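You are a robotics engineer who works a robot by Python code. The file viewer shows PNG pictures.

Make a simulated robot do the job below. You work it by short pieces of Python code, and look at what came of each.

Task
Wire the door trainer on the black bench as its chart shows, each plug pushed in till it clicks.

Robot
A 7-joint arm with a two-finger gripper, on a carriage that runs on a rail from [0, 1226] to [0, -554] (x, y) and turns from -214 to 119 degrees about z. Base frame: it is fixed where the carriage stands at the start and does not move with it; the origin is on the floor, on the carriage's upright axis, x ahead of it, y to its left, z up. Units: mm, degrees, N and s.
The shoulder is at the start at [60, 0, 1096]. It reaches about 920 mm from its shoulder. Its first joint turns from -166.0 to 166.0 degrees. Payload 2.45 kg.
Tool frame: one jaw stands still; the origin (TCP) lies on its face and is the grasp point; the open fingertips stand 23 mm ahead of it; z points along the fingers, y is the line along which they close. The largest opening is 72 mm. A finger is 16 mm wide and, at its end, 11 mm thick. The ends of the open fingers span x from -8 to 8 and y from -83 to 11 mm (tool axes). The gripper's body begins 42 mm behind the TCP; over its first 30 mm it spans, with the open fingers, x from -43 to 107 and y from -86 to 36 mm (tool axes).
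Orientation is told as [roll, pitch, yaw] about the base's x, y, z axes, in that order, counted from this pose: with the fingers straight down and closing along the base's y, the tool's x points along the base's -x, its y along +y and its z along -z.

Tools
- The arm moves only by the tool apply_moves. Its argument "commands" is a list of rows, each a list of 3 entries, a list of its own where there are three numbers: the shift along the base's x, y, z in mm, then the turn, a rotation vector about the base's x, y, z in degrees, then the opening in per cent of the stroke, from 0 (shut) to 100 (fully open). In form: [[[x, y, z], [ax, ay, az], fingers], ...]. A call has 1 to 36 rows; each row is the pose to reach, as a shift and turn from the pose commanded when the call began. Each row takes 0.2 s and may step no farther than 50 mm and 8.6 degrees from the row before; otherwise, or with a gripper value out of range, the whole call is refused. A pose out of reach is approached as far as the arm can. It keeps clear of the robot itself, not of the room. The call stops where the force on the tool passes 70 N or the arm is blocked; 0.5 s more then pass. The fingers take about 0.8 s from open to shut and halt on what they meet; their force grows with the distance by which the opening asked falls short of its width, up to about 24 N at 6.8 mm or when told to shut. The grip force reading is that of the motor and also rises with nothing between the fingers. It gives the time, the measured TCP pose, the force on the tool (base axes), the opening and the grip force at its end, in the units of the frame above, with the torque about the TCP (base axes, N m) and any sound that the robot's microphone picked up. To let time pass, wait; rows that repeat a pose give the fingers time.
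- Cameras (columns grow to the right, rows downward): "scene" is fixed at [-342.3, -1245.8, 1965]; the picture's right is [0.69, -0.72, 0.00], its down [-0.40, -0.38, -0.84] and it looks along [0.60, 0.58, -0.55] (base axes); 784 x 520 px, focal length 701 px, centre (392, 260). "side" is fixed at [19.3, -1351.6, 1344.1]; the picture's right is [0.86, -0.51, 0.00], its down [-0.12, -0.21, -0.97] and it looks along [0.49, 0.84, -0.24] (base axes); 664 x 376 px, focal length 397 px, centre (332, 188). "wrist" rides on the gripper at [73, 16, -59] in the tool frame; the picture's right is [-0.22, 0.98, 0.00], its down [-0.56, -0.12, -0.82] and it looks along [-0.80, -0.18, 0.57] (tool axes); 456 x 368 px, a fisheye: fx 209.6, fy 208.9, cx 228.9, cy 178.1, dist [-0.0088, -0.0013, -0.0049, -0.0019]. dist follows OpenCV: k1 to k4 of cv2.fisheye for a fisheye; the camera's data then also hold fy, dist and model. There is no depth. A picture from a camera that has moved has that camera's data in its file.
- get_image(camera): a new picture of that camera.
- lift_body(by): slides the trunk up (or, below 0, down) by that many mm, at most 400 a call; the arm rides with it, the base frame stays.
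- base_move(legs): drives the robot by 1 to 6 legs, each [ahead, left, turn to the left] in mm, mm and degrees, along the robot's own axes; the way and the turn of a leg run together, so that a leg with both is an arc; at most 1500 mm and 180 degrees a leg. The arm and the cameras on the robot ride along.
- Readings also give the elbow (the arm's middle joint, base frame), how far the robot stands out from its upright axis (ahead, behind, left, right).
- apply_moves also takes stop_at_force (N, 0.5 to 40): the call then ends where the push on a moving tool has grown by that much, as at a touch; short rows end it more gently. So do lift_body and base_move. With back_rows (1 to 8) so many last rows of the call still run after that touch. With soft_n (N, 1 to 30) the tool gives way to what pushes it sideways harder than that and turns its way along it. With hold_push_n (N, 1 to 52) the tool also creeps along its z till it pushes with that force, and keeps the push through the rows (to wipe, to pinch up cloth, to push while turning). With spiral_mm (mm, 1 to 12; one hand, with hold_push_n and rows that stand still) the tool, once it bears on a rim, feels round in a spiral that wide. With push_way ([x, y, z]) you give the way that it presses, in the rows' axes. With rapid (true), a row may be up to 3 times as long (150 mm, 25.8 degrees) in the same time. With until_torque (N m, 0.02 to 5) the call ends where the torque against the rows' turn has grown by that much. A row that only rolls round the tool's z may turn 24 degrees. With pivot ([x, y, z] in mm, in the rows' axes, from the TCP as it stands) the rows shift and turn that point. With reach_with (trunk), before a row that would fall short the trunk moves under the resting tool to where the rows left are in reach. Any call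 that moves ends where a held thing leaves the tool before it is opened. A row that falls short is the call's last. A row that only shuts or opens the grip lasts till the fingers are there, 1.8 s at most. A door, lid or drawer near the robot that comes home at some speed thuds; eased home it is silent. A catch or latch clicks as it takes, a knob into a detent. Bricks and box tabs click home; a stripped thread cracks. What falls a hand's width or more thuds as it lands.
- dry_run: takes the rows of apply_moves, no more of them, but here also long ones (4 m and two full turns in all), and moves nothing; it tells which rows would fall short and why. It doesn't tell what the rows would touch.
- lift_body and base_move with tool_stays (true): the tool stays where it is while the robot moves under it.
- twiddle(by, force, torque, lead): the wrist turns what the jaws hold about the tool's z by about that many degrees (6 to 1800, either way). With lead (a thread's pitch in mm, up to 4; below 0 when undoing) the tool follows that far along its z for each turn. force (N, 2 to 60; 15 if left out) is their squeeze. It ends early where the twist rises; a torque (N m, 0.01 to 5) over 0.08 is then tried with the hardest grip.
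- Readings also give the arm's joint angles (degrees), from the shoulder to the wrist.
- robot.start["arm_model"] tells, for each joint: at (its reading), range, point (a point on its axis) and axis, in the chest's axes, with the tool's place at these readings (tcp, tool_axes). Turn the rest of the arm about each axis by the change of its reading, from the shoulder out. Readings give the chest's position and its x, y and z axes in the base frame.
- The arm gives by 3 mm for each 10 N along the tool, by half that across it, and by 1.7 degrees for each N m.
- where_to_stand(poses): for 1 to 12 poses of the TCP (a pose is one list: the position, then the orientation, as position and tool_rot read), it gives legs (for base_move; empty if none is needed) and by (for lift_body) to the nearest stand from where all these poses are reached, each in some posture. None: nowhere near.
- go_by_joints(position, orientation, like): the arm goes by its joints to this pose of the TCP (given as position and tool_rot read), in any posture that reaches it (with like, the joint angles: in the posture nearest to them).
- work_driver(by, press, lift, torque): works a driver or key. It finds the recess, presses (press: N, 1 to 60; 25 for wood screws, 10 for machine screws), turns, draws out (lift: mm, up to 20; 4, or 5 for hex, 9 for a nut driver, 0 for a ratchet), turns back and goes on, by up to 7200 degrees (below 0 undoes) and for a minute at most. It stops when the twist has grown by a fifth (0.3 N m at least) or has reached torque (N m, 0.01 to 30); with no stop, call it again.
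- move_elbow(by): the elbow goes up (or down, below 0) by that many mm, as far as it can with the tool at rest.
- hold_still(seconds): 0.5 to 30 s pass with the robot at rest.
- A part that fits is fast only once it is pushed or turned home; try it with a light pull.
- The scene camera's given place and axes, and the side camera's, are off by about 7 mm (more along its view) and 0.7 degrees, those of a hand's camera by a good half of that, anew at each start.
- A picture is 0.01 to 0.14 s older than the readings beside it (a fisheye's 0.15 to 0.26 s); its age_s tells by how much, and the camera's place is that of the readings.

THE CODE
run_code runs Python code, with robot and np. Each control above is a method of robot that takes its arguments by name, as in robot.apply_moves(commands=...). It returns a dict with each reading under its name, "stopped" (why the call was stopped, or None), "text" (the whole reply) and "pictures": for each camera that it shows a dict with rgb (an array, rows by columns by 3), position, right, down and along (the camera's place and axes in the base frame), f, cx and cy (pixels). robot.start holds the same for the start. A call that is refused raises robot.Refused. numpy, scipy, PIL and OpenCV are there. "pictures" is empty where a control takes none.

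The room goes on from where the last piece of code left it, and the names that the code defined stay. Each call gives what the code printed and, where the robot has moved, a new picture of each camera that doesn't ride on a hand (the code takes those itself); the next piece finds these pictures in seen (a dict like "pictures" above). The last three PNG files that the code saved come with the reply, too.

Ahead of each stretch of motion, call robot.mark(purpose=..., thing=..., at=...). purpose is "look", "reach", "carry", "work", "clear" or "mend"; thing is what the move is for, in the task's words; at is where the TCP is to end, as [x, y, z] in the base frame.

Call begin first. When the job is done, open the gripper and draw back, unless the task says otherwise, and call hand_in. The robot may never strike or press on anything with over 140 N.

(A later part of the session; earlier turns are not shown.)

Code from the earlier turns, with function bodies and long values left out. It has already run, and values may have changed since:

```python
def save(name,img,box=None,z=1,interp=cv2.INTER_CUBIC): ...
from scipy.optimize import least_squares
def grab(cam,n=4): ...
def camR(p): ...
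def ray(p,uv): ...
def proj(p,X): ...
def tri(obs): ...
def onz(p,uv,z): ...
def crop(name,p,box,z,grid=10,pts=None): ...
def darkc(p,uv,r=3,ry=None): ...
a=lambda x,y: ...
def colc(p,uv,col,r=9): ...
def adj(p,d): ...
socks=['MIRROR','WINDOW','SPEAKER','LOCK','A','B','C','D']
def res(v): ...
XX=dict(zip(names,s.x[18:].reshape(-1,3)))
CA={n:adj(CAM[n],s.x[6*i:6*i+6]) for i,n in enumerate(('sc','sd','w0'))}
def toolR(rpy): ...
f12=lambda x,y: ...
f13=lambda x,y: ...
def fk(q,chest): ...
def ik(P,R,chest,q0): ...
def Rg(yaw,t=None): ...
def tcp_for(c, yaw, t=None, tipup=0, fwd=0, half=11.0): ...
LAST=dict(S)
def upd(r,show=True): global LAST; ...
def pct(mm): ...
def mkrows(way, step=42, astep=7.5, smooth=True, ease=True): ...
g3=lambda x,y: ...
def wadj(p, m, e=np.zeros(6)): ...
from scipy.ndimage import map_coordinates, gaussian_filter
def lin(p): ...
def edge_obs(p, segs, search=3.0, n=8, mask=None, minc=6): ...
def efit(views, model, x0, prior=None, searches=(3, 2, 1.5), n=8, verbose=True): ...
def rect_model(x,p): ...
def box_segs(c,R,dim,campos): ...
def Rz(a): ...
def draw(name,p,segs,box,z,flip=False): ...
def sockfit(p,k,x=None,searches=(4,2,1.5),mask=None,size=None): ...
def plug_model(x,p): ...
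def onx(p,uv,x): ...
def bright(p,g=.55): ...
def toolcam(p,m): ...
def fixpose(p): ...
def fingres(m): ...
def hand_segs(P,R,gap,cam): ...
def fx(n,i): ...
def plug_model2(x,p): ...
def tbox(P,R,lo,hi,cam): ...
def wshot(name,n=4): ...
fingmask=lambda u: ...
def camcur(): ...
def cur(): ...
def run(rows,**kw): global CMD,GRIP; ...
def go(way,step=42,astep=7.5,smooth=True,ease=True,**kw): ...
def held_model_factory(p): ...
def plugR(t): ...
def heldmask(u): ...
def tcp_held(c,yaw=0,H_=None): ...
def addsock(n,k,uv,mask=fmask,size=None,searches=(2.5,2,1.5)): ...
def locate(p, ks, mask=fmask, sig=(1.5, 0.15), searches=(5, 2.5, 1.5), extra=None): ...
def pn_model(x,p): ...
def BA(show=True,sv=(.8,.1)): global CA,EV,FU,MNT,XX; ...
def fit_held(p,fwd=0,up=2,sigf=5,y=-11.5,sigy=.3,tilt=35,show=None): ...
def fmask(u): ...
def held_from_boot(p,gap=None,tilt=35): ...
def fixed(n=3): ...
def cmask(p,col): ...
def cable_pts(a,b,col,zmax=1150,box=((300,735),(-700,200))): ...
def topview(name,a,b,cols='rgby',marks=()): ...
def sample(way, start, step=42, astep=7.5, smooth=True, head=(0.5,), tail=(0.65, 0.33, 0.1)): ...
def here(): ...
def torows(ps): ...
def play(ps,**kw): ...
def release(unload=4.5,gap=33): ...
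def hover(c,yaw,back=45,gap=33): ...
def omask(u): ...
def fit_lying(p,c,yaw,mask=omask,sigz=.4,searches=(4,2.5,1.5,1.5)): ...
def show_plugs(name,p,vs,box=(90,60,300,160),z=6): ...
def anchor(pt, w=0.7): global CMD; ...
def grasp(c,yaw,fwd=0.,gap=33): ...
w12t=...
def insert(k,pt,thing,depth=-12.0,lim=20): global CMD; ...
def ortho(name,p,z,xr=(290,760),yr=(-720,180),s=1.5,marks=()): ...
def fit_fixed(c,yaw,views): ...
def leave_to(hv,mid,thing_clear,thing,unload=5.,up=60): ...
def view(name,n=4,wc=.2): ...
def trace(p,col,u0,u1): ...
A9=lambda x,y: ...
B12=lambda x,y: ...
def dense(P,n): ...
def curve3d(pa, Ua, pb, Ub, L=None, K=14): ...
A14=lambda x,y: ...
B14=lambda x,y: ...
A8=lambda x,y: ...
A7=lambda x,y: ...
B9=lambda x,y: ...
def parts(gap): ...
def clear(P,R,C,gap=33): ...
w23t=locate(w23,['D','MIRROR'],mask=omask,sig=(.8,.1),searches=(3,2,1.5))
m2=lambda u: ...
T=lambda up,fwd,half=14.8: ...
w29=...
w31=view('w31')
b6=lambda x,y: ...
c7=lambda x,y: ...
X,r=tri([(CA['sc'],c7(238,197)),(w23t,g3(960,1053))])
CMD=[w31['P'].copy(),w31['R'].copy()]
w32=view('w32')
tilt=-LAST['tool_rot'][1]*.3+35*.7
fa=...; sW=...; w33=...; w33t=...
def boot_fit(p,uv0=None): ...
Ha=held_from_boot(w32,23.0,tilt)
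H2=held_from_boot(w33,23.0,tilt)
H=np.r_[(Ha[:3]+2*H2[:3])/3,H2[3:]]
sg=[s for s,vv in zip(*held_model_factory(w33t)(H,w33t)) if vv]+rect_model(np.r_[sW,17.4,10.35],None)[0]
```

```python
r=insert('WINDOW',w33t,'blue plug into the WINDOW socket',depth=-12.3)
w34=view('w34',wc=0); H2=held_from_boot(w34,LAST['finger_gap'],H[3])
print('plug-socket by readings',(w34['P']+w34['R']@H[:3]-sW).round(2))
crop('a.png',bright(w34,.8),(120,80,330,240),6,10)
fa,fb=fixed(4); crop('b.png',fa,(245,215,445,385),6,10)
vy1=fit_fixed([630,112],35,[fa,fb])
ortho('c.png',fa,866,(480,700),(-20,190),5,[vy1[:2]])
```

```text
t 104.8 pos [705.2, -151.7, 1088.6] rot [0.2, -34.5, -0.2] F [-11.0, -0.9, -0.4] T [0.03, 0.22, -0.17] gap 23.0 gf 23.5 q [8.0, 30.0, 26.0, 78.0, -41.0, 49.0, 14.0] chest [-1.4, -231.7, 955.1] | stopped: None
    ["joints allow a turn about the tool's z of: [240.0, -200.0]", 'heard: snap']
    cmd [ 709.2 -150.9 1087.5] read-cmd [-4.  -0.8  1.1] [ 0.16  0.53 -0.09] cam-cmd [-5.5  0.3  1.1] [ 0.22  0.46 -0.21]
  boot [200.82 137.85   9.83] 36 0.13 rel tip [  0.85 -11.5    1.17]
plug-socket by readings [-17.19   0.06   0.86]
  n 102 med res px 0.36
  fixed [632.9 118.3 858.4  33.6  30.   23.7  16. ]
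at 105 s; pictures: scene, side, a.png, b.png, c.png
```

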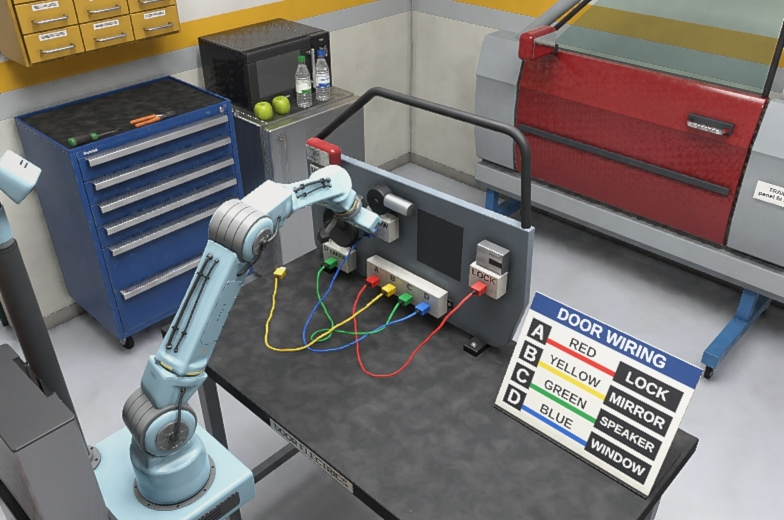

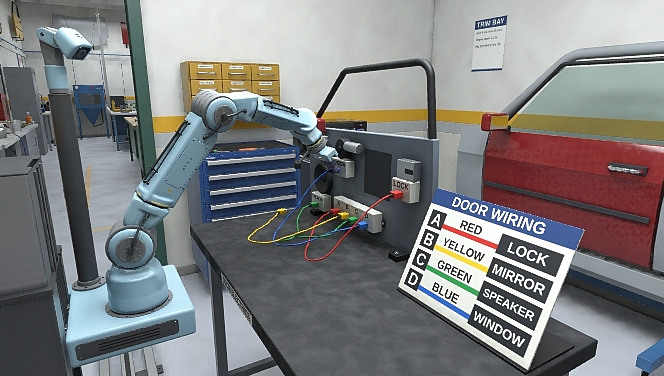

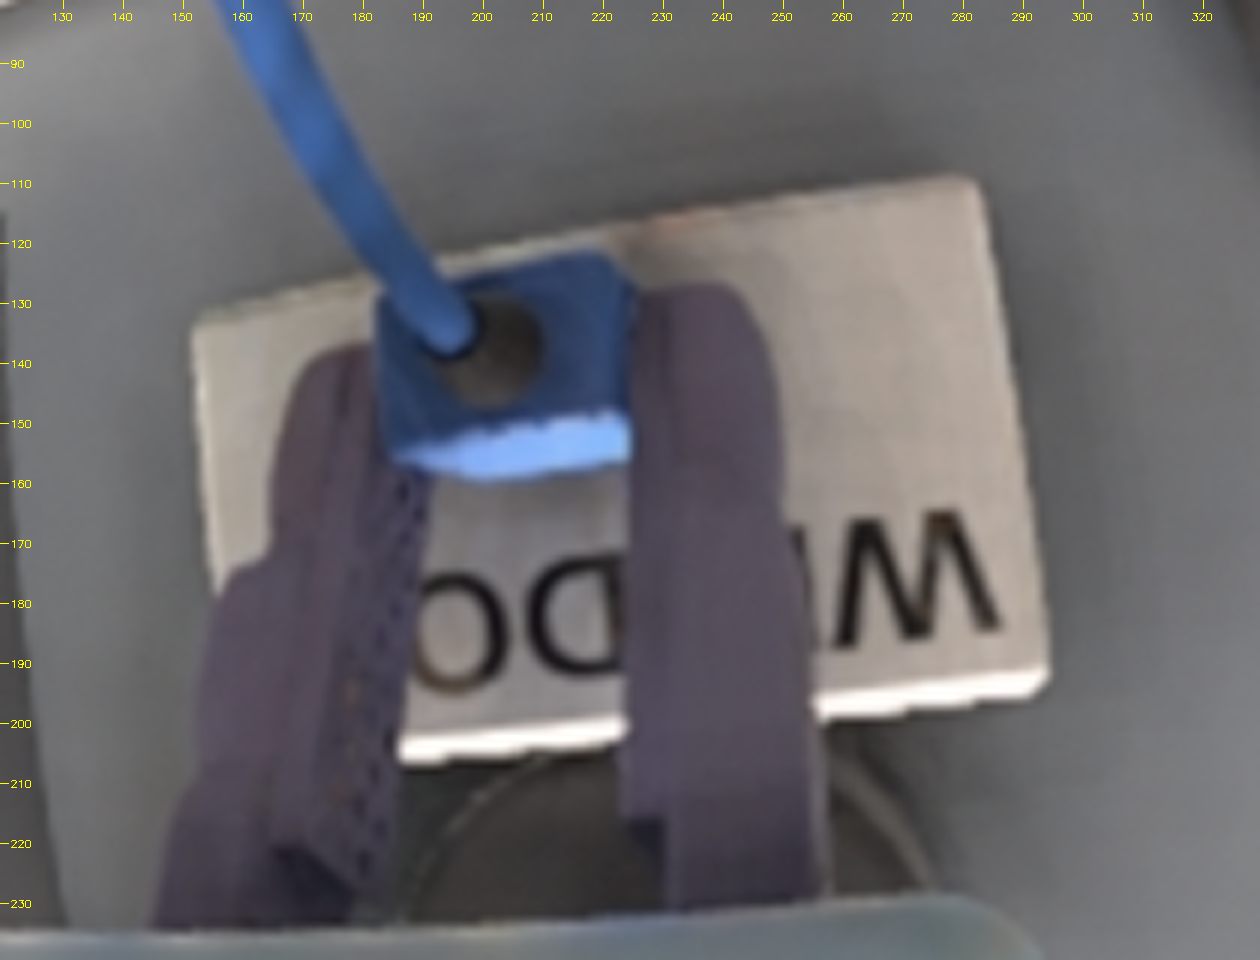

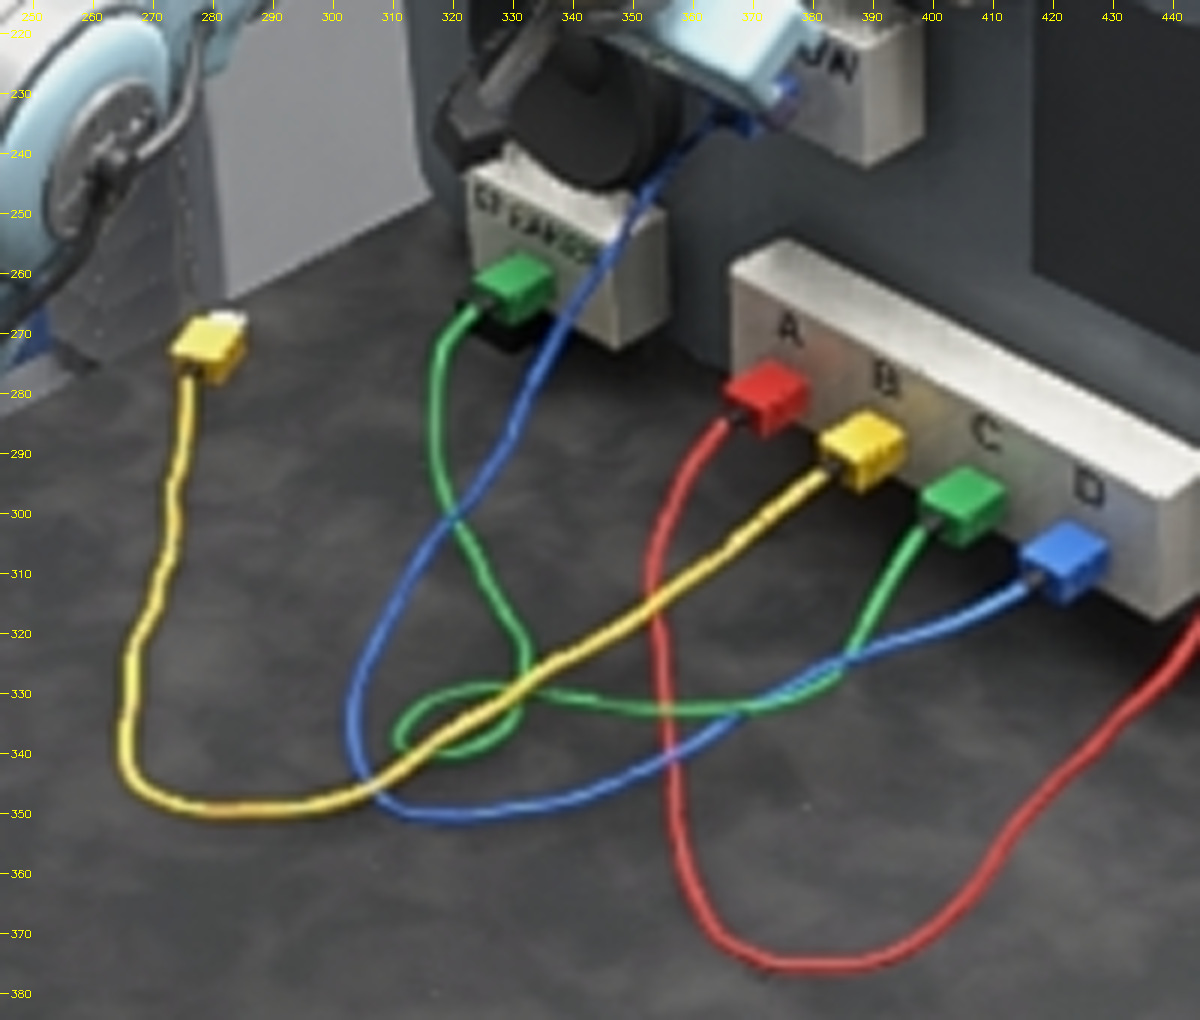

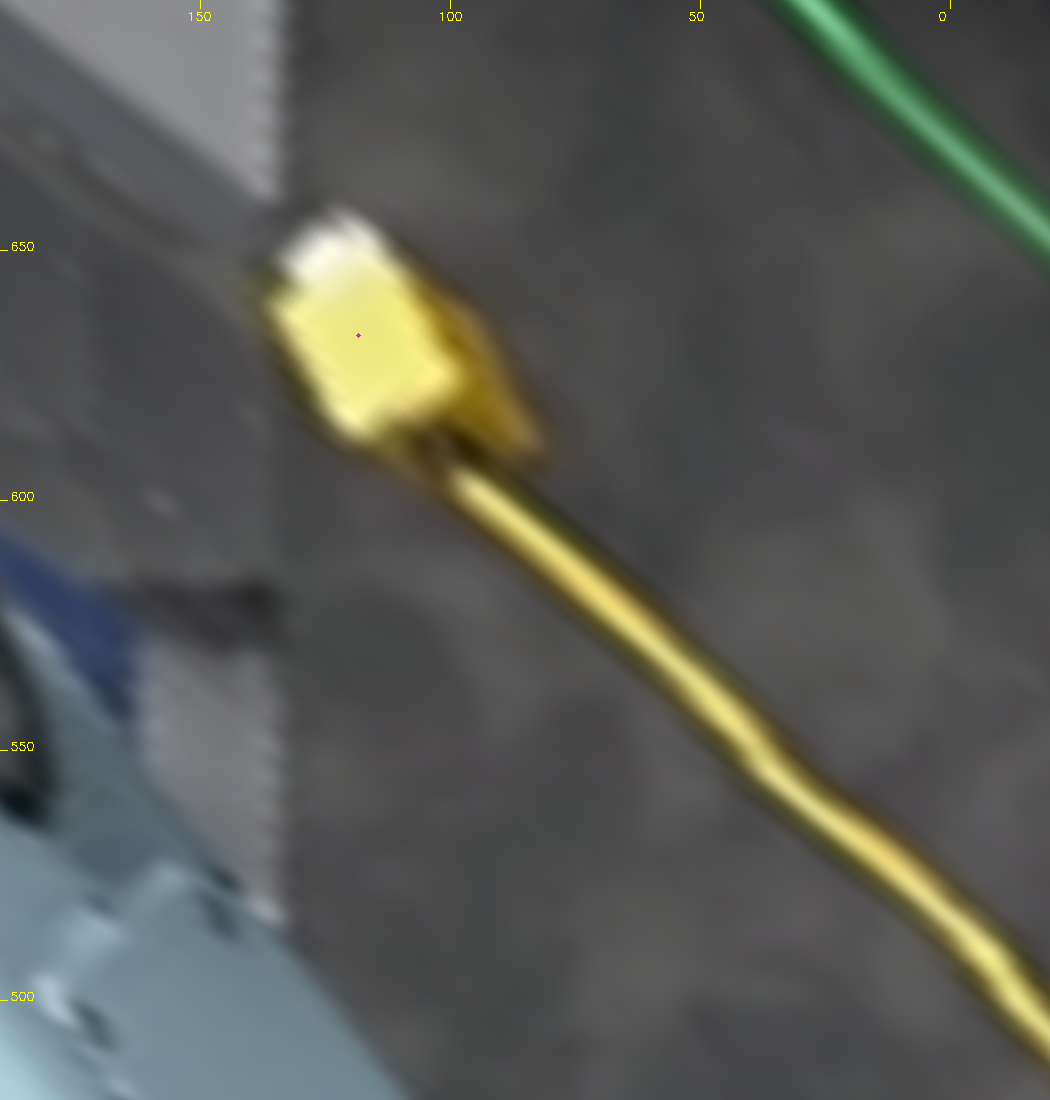

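```python
leave_to(hover([631,116.5],33),[([630,-30,1115],10),([580,70,1010],26)],'blue plug in the WINDOW socket','yellow plug for the MIRROR socket',unload=4.0)
w35=view('w35')
vy1=fit_lying(w35,[631,116.5],33)
print(CMD[0],w35['P'])
show_plugs('b.png',w35,[vy1],(150,60,300,140),8)
crop('a.png',bright(w35,.8),(0,0,456,368),3,20)
```

```text
17 every row is in reach
t 105.6 pos [704.7, -152.1, 1088.8] rot [0.1, -35.1, 0.0] F [-0.6, 0.2, 0.9] T [0.05, 0.0, 0.04] gap 32.8 gf 0.1 q [8.0, 30.0, 26.0, 79.0, -41.0, 48.0, 15.0] chest [0.9, -231.3, 957.1] | stopped: None
    ["joints allow a turn about the tool's z of: [240.0, -200.0]"]
    cmd [ 705.2 -150.9 1087.5] read-cmd [-0.5 -1.2  1.3] [ 0.08 -0.07  0.06] cam-cmd [-0.9  1.4 -0.9] [ 0.07  0.05 -0.03]
t 108.9 pos [590.6, 107.6, 912.9] rot [0.2, -35.2, 33.0] F [0.8, 0.0, 0.1] T [-0.01, 0.01, 0.0] gap 32.8 gf 0.0 q [-19.0, 37.0, 20.0, 99.0, -53.0, 17.0, 38.0] chest [0.9, -231.3, 956.9] | stopped: None
    ["joints allow a turn about the tool's z of: [250.0, -220.0]"]
    cmd [590.4 107.4 912.1] read-cmd [0.2 0.2 0.8] [ 0.25 -0.08  0.12] cam-cmd [-0.   1.3  0.3] [ 0.09 -0.01 -0.02]
  n 79 med res px 0.19
  lying [631.59 116.98 858.5   24.81  30.04  23.79  16.06]
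[590.39537454 107.41966897 912.10044294] [590.46392739 107.99216313 912.54031231]
at 109 s; pictures: scene, side, b.png, a.png
```

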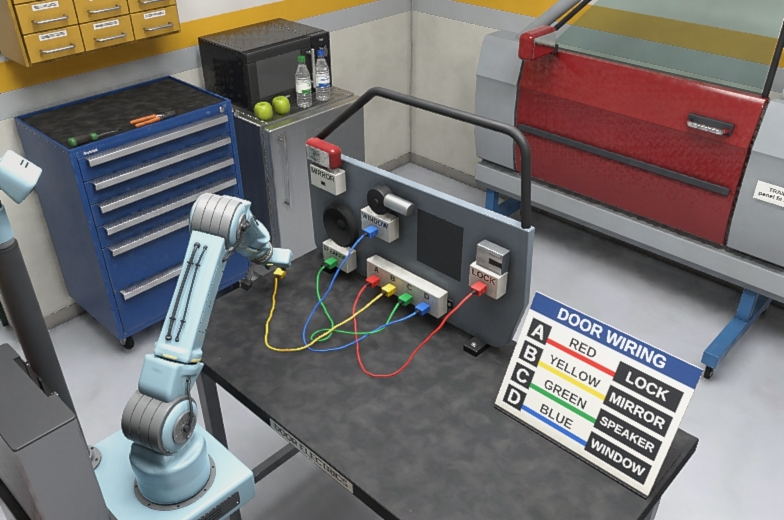

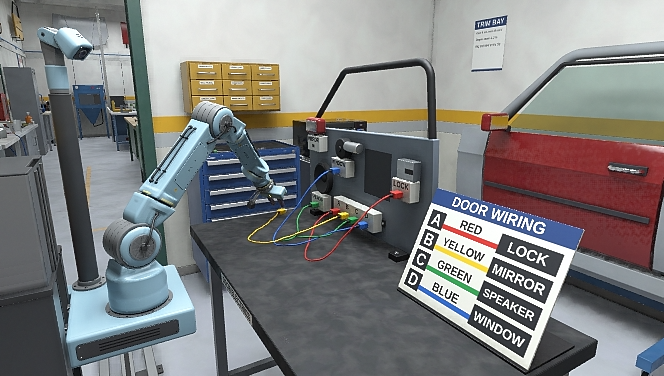

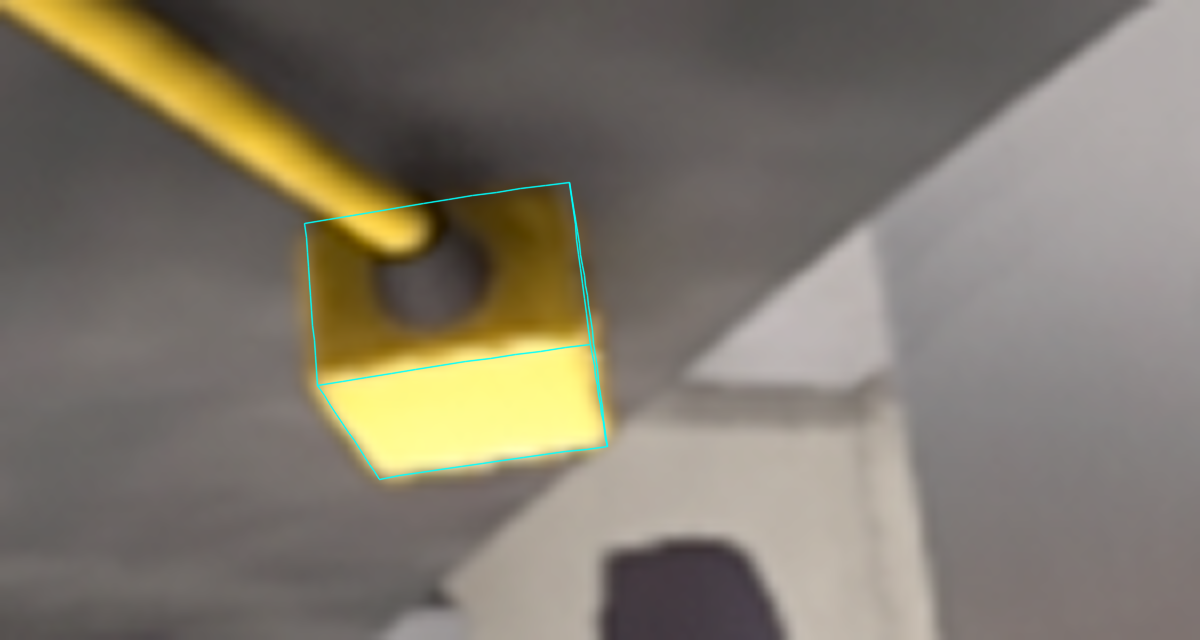

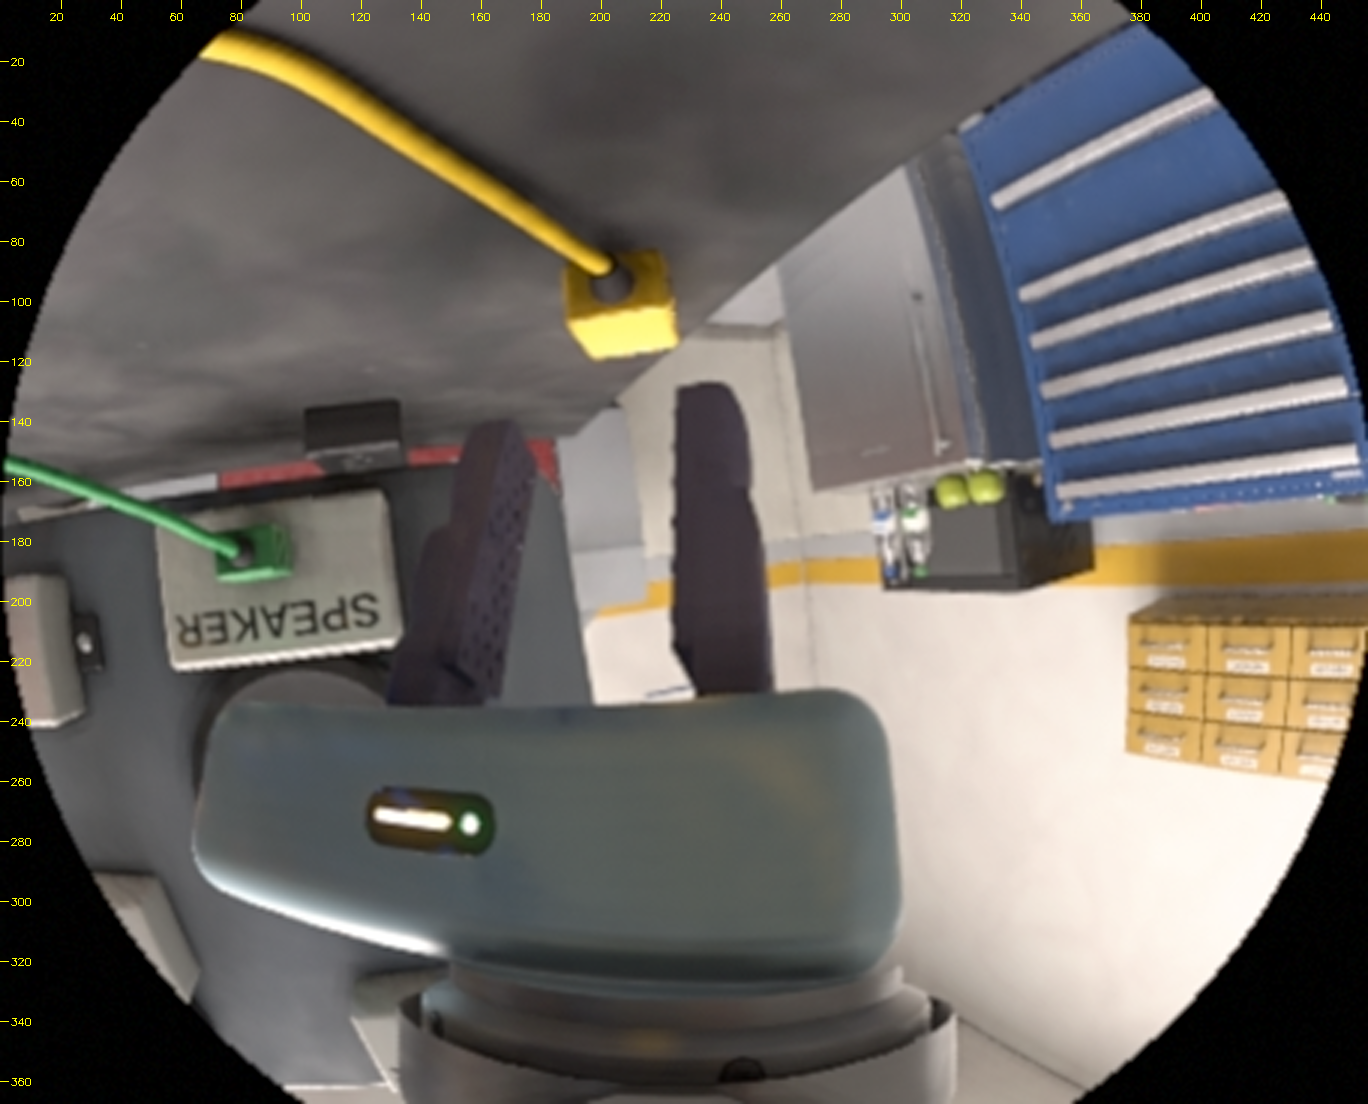

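```python
CMD=[w35['P'].copy(),w35['R'].copy()]
grasp([631.3,116.9],26.,fwd=-1)
w36=view('w36'); tilt=-LAST['tool_rot'][1]*.3+35*.7; H=held_from_boot(w36,LAST['finger_gap'],tilt)
crop('b.png',bright(w36,.8),(150,105,260,190),10,10)
rel=plugR(tilt).T@(H[:3]-[0,0,23])
if 21.5<LAST['finger_gap']<24.5 and np.linalg.norm(LAST['contact_force'])<8 and abs(rel[0])<5:
    sM=XX['MIRROR']; robot.mark(purpose='carry',thing='yellow plug to the MIRROR socket',at=tcp_held(sM+[-17,0,0])[0].round(0).tolist())
    way=[(*tcp_held([620,105,930],22),0),(*tcp_held([622,55,1070],7),0),(*tcp_held(sM+[-78,6,-16]),0),(*tcp_held(sM+[-46,3,-12]),0)]
    ps=sample(way,here(),step=30); ps.append(ps[-1]); t=robot.dry_run(commands=torows(ps+[(*tcp_held(sM+[-12,0,0]),0)]))['text']; print(len(ps),t)
    assert t.startswith('every row')
    play(ps)
    w37=view('w37'); crop('a.png',bright(w37,.8),(0,0,456,368),3,20)
    H2=held_from_boot(w37,LAST['finger_gap'],tilt)
    w37t=locate(w37,['MIRROR'],mask=fmask,sig=(1.,.1),searches=(4,2,1.5))
    print('plug-socket',(w37t['P']+w37t['R']@H2[:3]-sM).round(2))
    sg=[s for s,vv in zip(*held_model_factory(w37t)(H2,w37t)) if vv]+rect_model(np.r_[sM,17.4,10.35],None)[0]
    draw('c.png',bright(w37t,.7),sg,(165,110,255,190),11)
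```

```text
t 110.8 pos [613.1, 121.0, 874.4] rot [0.3, -35.0, 25.9] F [0.1, -0.9, 0.6] T [-0.01, 0.0, 0.0] gap 22.7 gf 24.0 q [-27.0, 42.0, 10.0, 94.0, -56.0, 16.0, 50.0] chest [0.9, -231.2, 956.9] | stopped: None
    ["joints allow a turn about the tool's z of: [240.0, -230.0]"]
    cmd [613.3 121.5 875.2] read-cmd [-0.2 -0.5 -0.8] [0.22 0.11 0.07] cam-cmd [-1.1  1.5 -0.9] [0.19 0.01 0.11]
  boot [199.19 141.05   9.91] 36 0.09 rel tip [ -3.31 -11.35   3.66]
14 every row is in reach
t 114.1 pos [678.7, 41.6, 1139.2] rot [-0.3, -35.1, 0.3] F [0.3, -0.1, -0.5] T [0.0, 0.03, -0.03] gap 22.7 gf 23.7 q [-20.0, 34.0, 14.0, 60.0, -49.0, 68.0, 21.0] chest [0.9, -231.2, 956.6] | stopped: None
    ["joints allow a turn about the tool's z of: [160.0, -200.0]"]
    cmd [ 679.3   41.9 1138.9] read-cmd [-0.6 -0.3  0.3] [-0.25 -0.1   0.13] cam-cmd [-1.   0.6  0.4] [-0.31  0.1   0.16]
  boot [199.74 140.99   9.88] 36 0.12 rel tip [ -2.31 -11.35   3.47]
  locate [ 0.21  1.38  0.08  0.   -0.    0.02] {'MIRROR': (13, 0.04)}
plug-socket [-45.4    4.49 -11.79]
at 114 s; pictures: scene, side, b.png, a.png, c.png
```

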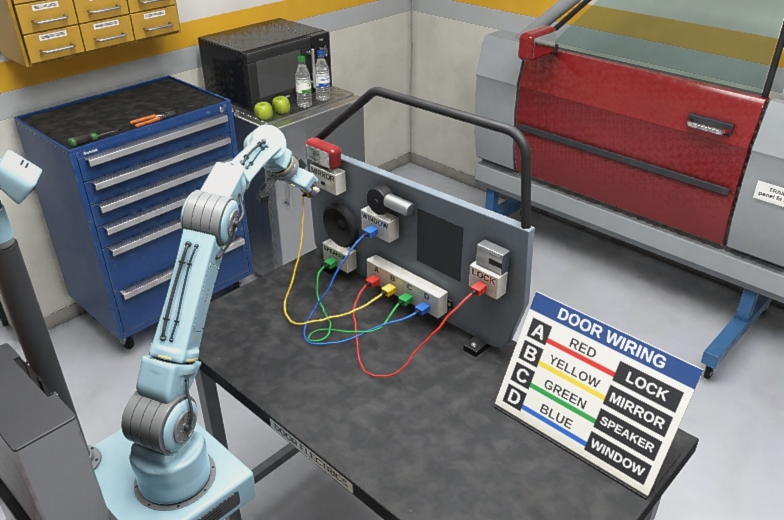

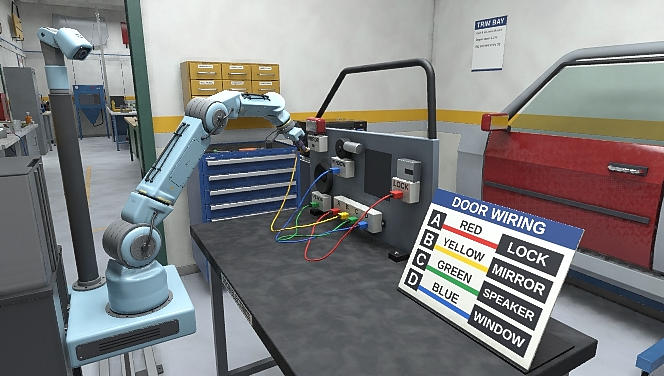

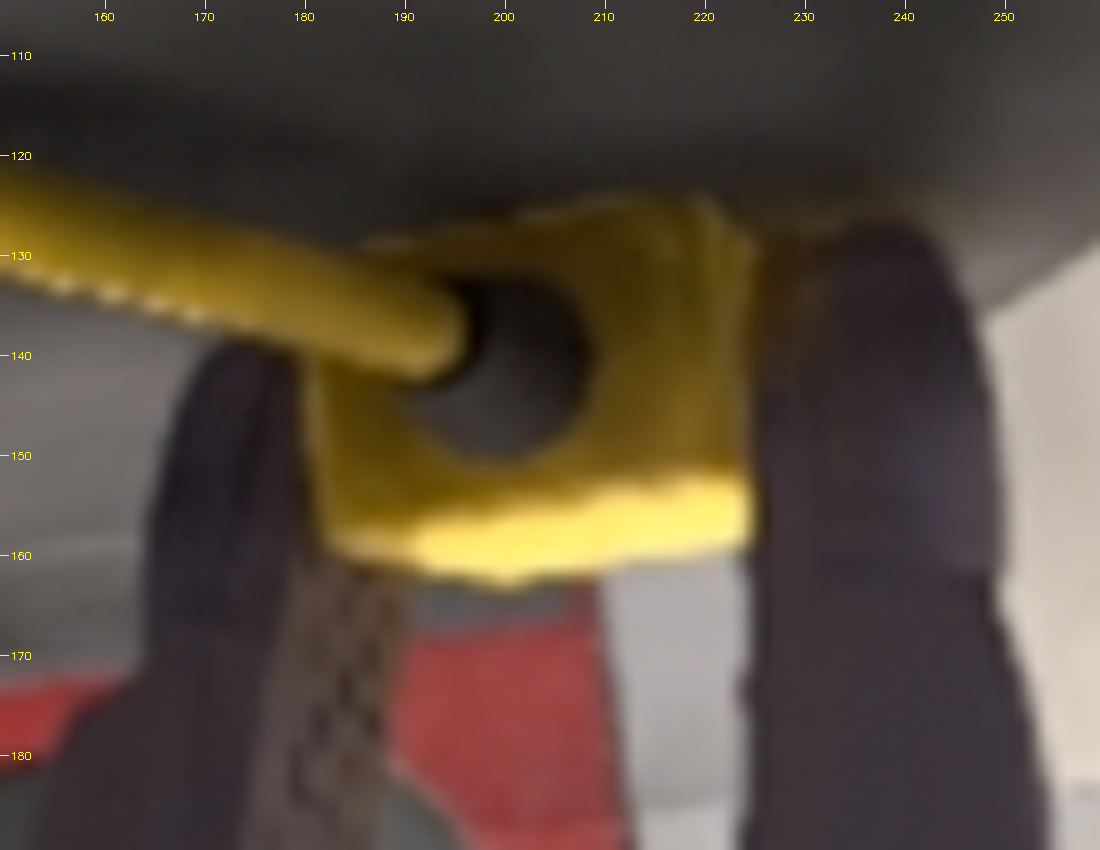

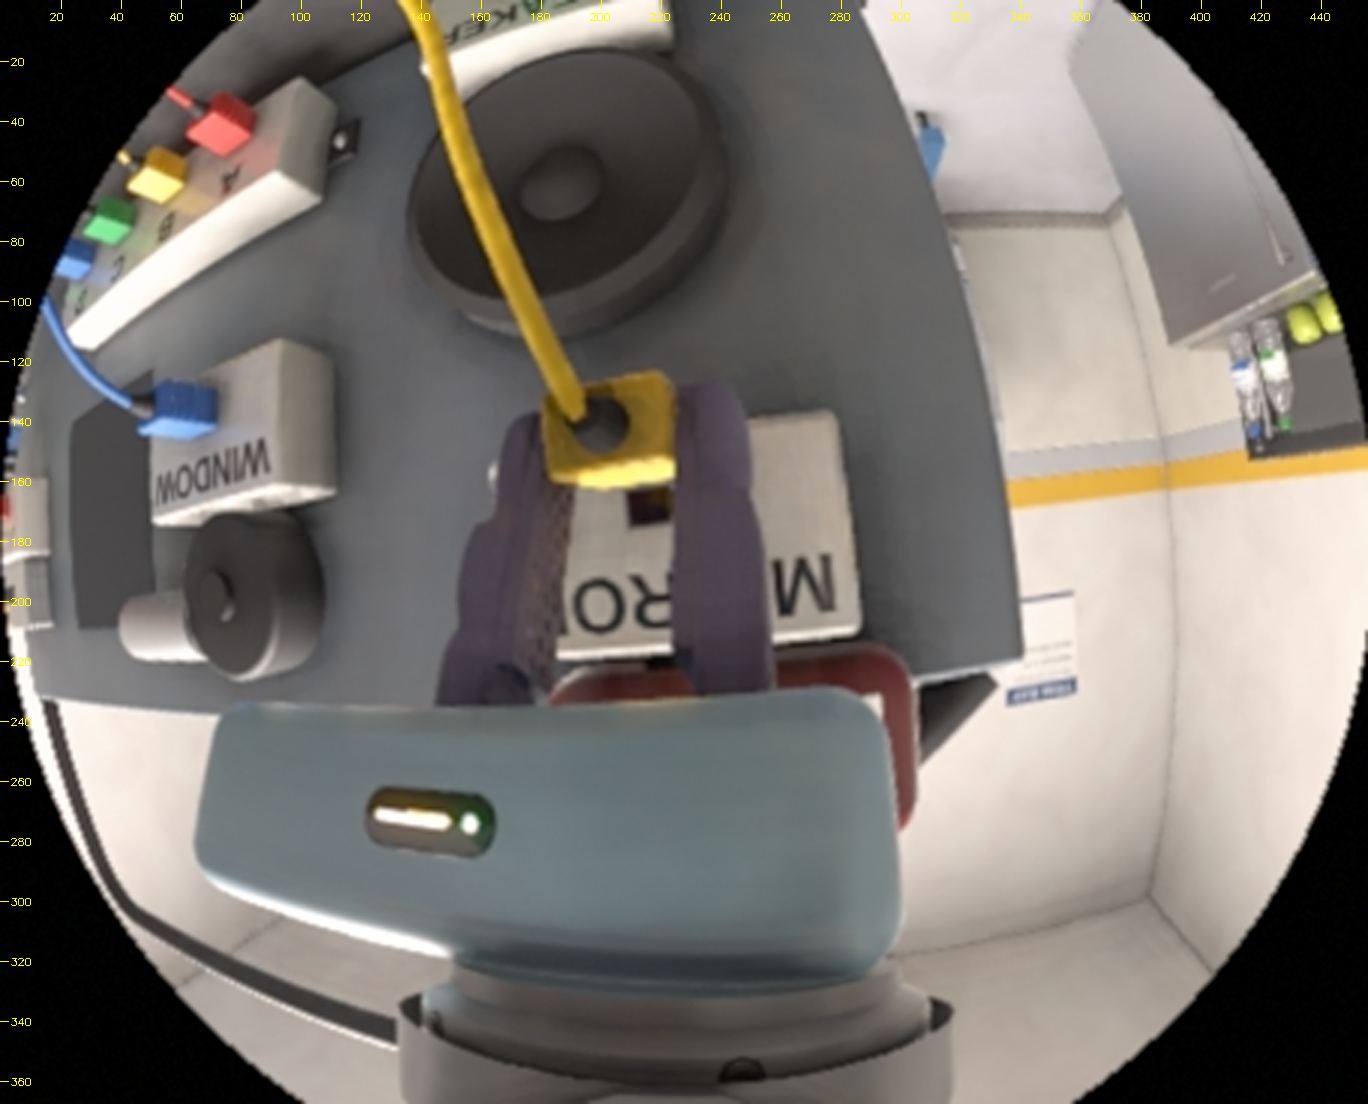

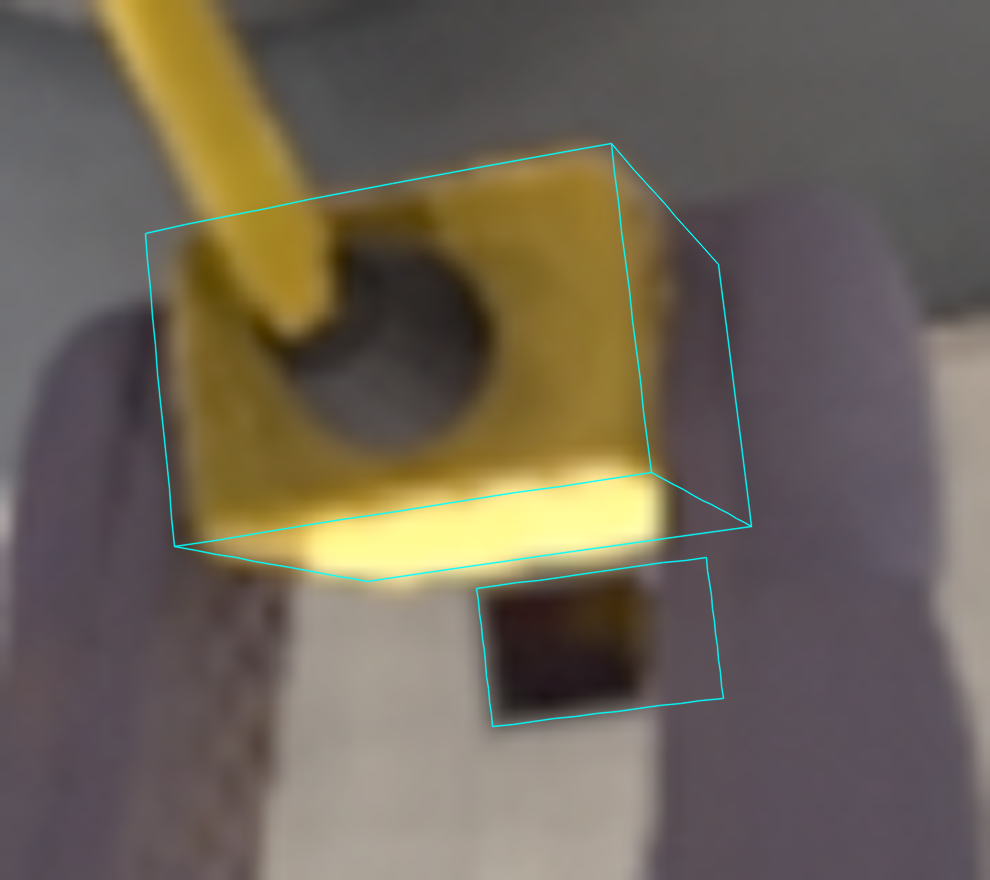

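```python
H=H2.copy()
r=insert('MIRROR',w37t,'yellow plug into the MIRROR socket',depth=-12.3)
w38=view('w38',wc=0); H2=held_from_boot(w38,LAST['finger_gap'],H[3])
print('plug-socket by readings',(w38['P']+w38['R']@H[:3]-sM).round(2))
crop('a.png',bright(w38,.8),(120,80,330,240),6,10)
fa,fb=fixed(4); crop('b.png',fb,(265,105,345,175),14,10)
```

```text
t 117.5 pos [708.3, 39.1, 1151.2] rot [0.1, -34.4, -0.6] F [-14.4, -3.3, -2.7] T [0.01, 0.22, -0.18] gap 22.7 gf 23.9 q [-21.0, 40.0, 14.0, 47.0, -49.0, 76.0, 14.0] chest [-1.0, -231.2, 955.4] | stopped: None
    ["joints allow a turn about the tool's z of: [170.0, -190.0]", 'heard: snap']
    cmd [ 712.    39.2 1151. ] read-cmd [-3.7 -0.1  0.2] [ 0.09  0.6  -0.54] cam-cmd [-5.3  0.1  0.2] [ 0.23  0.65 -0.49]
  boot [199.67 140.85   9.89] 36 0.11 rel tip [ -2.41 -11.35   3.41]
plug-socket by readings [-17.03   0.23  -0.01]
at 118 s; pictures: scene, side, a.png, b.png
```

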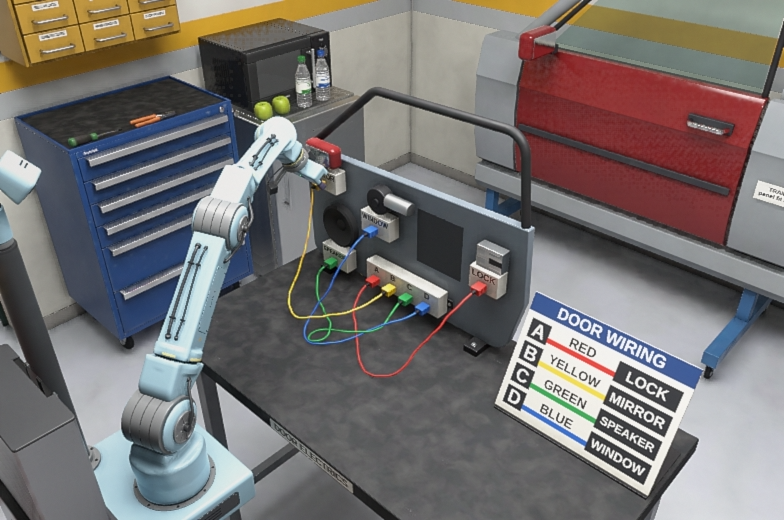

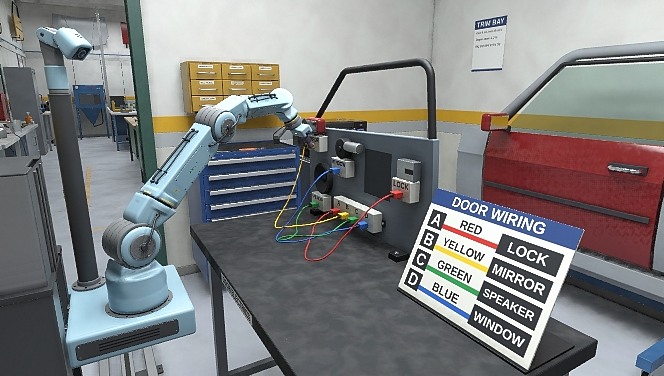

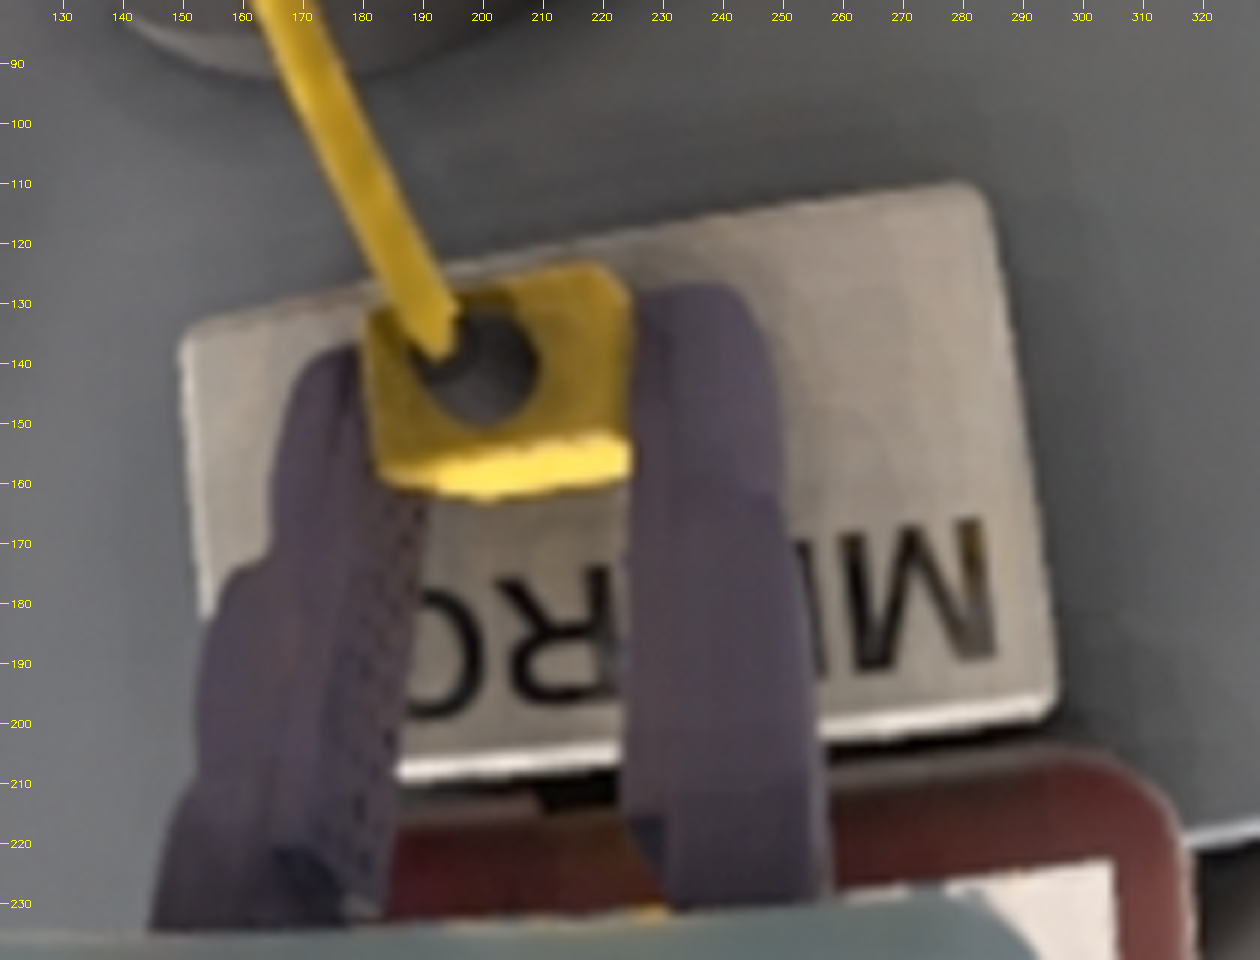

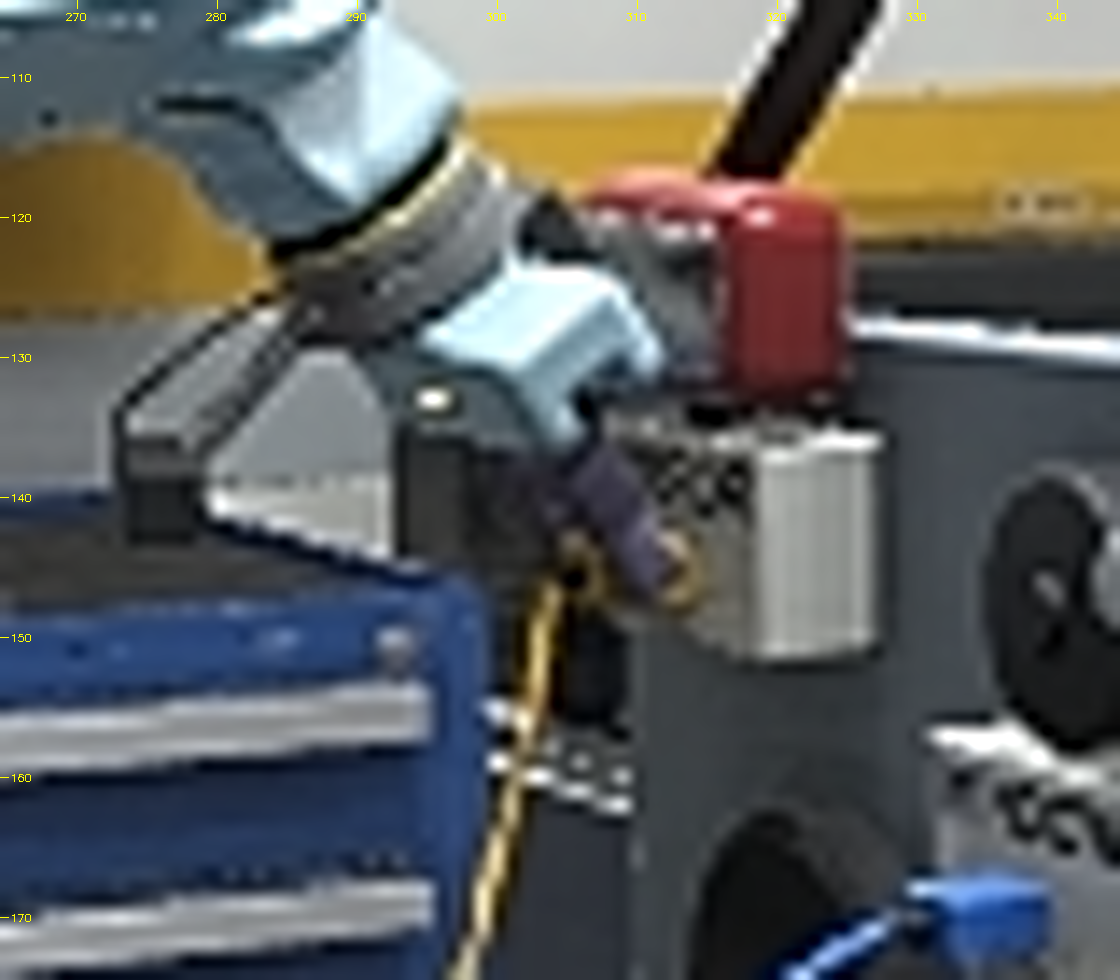

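```python
Pend=np.array([500,-10,1270.])
robot.mark(purpose='clear',thing='yellow plug in the MIRROR socket',at=Pend.tolist())
ps=release(4.5); P,R,g=ps[-1]
ps+=sample([(P-R[:,2]*60,R,pct(40)),(Pend,Rg(-8,22),100)],ps[-1],step=38); ps.append(ps[-1])
t=robot.dry_run(commands=torows(ps))['text']; print(len(ps),t); assert t.startswith('every row')
play(ps)
fa,fb=fixed(5); w39=view('w39')
crop('a.png',fa,(270,150,520,390),5,0)
crop('b.png',fb,(260,120,430,270),7,0)
crop('c.png',bright(w39,.8),(0,0,456,368),3,0)
cols=dict(A='r',B='y',C='g',D='b',LOCK='r',MIRROR='y',SPEAKER='g',WINDOW='b')
for k in socks:
    x0=np.r_[XX[k]+[-16,0,0],0,30,23,16]
    v=efit([(fa,None),(fb,None)],plug_model2,x0,lambda x:[(x[3])/.2,(x[4]-30)/.05,(x[5]-23)/.05,(x[6]-16)/.05,(x[1]-x0[1])/.3,(x[2]-x0[2])/.3],(2,1.5,1.5),n=6,verbose=False)
    u=proj(fa,XX[k]+[-16,0,8]).round().astype(int)
    print(k,(v[:3]-XX[k]).round(1),'colour ok',bool(cmask(fa,cols[k])[u[1],u[0]]))
```

```text
13 every row is in reach
t 120.7 pos [499.6, -12.0, 1269.4] rot [0.3, -21.8, -8.3] F [0.5, -0.7, 0.6] T [0.0, 0.06, 0.01] gap 69.7 gf 0.0 q [-20.0, 12.0, 15.0, 68.0, -49.0, 100.0, 12.0] chest [0.5, -231.1, 957.3] | stopped: None
    ["joints allow a turn about the tool's z of: [160.0, -190.0]"]
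    cmd [ 500.  -10. 1270.] read-cmd [-0.4 -2.  -0.6] [ 0.3   0.16 -0.19] cam-cmd [-1.6 -2.1 -1.4] [ 0.29  0.   -0.36]
MIRROR [-15.9  -0.2   0.6] colour ok True
WINDOW [-14.9   0.1  -0.1] colour ok True
SPEAKER [-13.5  -0.1  -0.2] colour ok True
LOCK [-15.3  -0.2  -0. ] colour ok True
A [-14.6   0.1   0.2] colour ok True
B [-14.8   0.    0.7] colour ok True
C [-14.3  -0.2  -0.1] colour ok True
D [-15.6   0.1   0.6] colour ok True
at 121 s; pictures: scene, side, a.png, b.png, c.png
```

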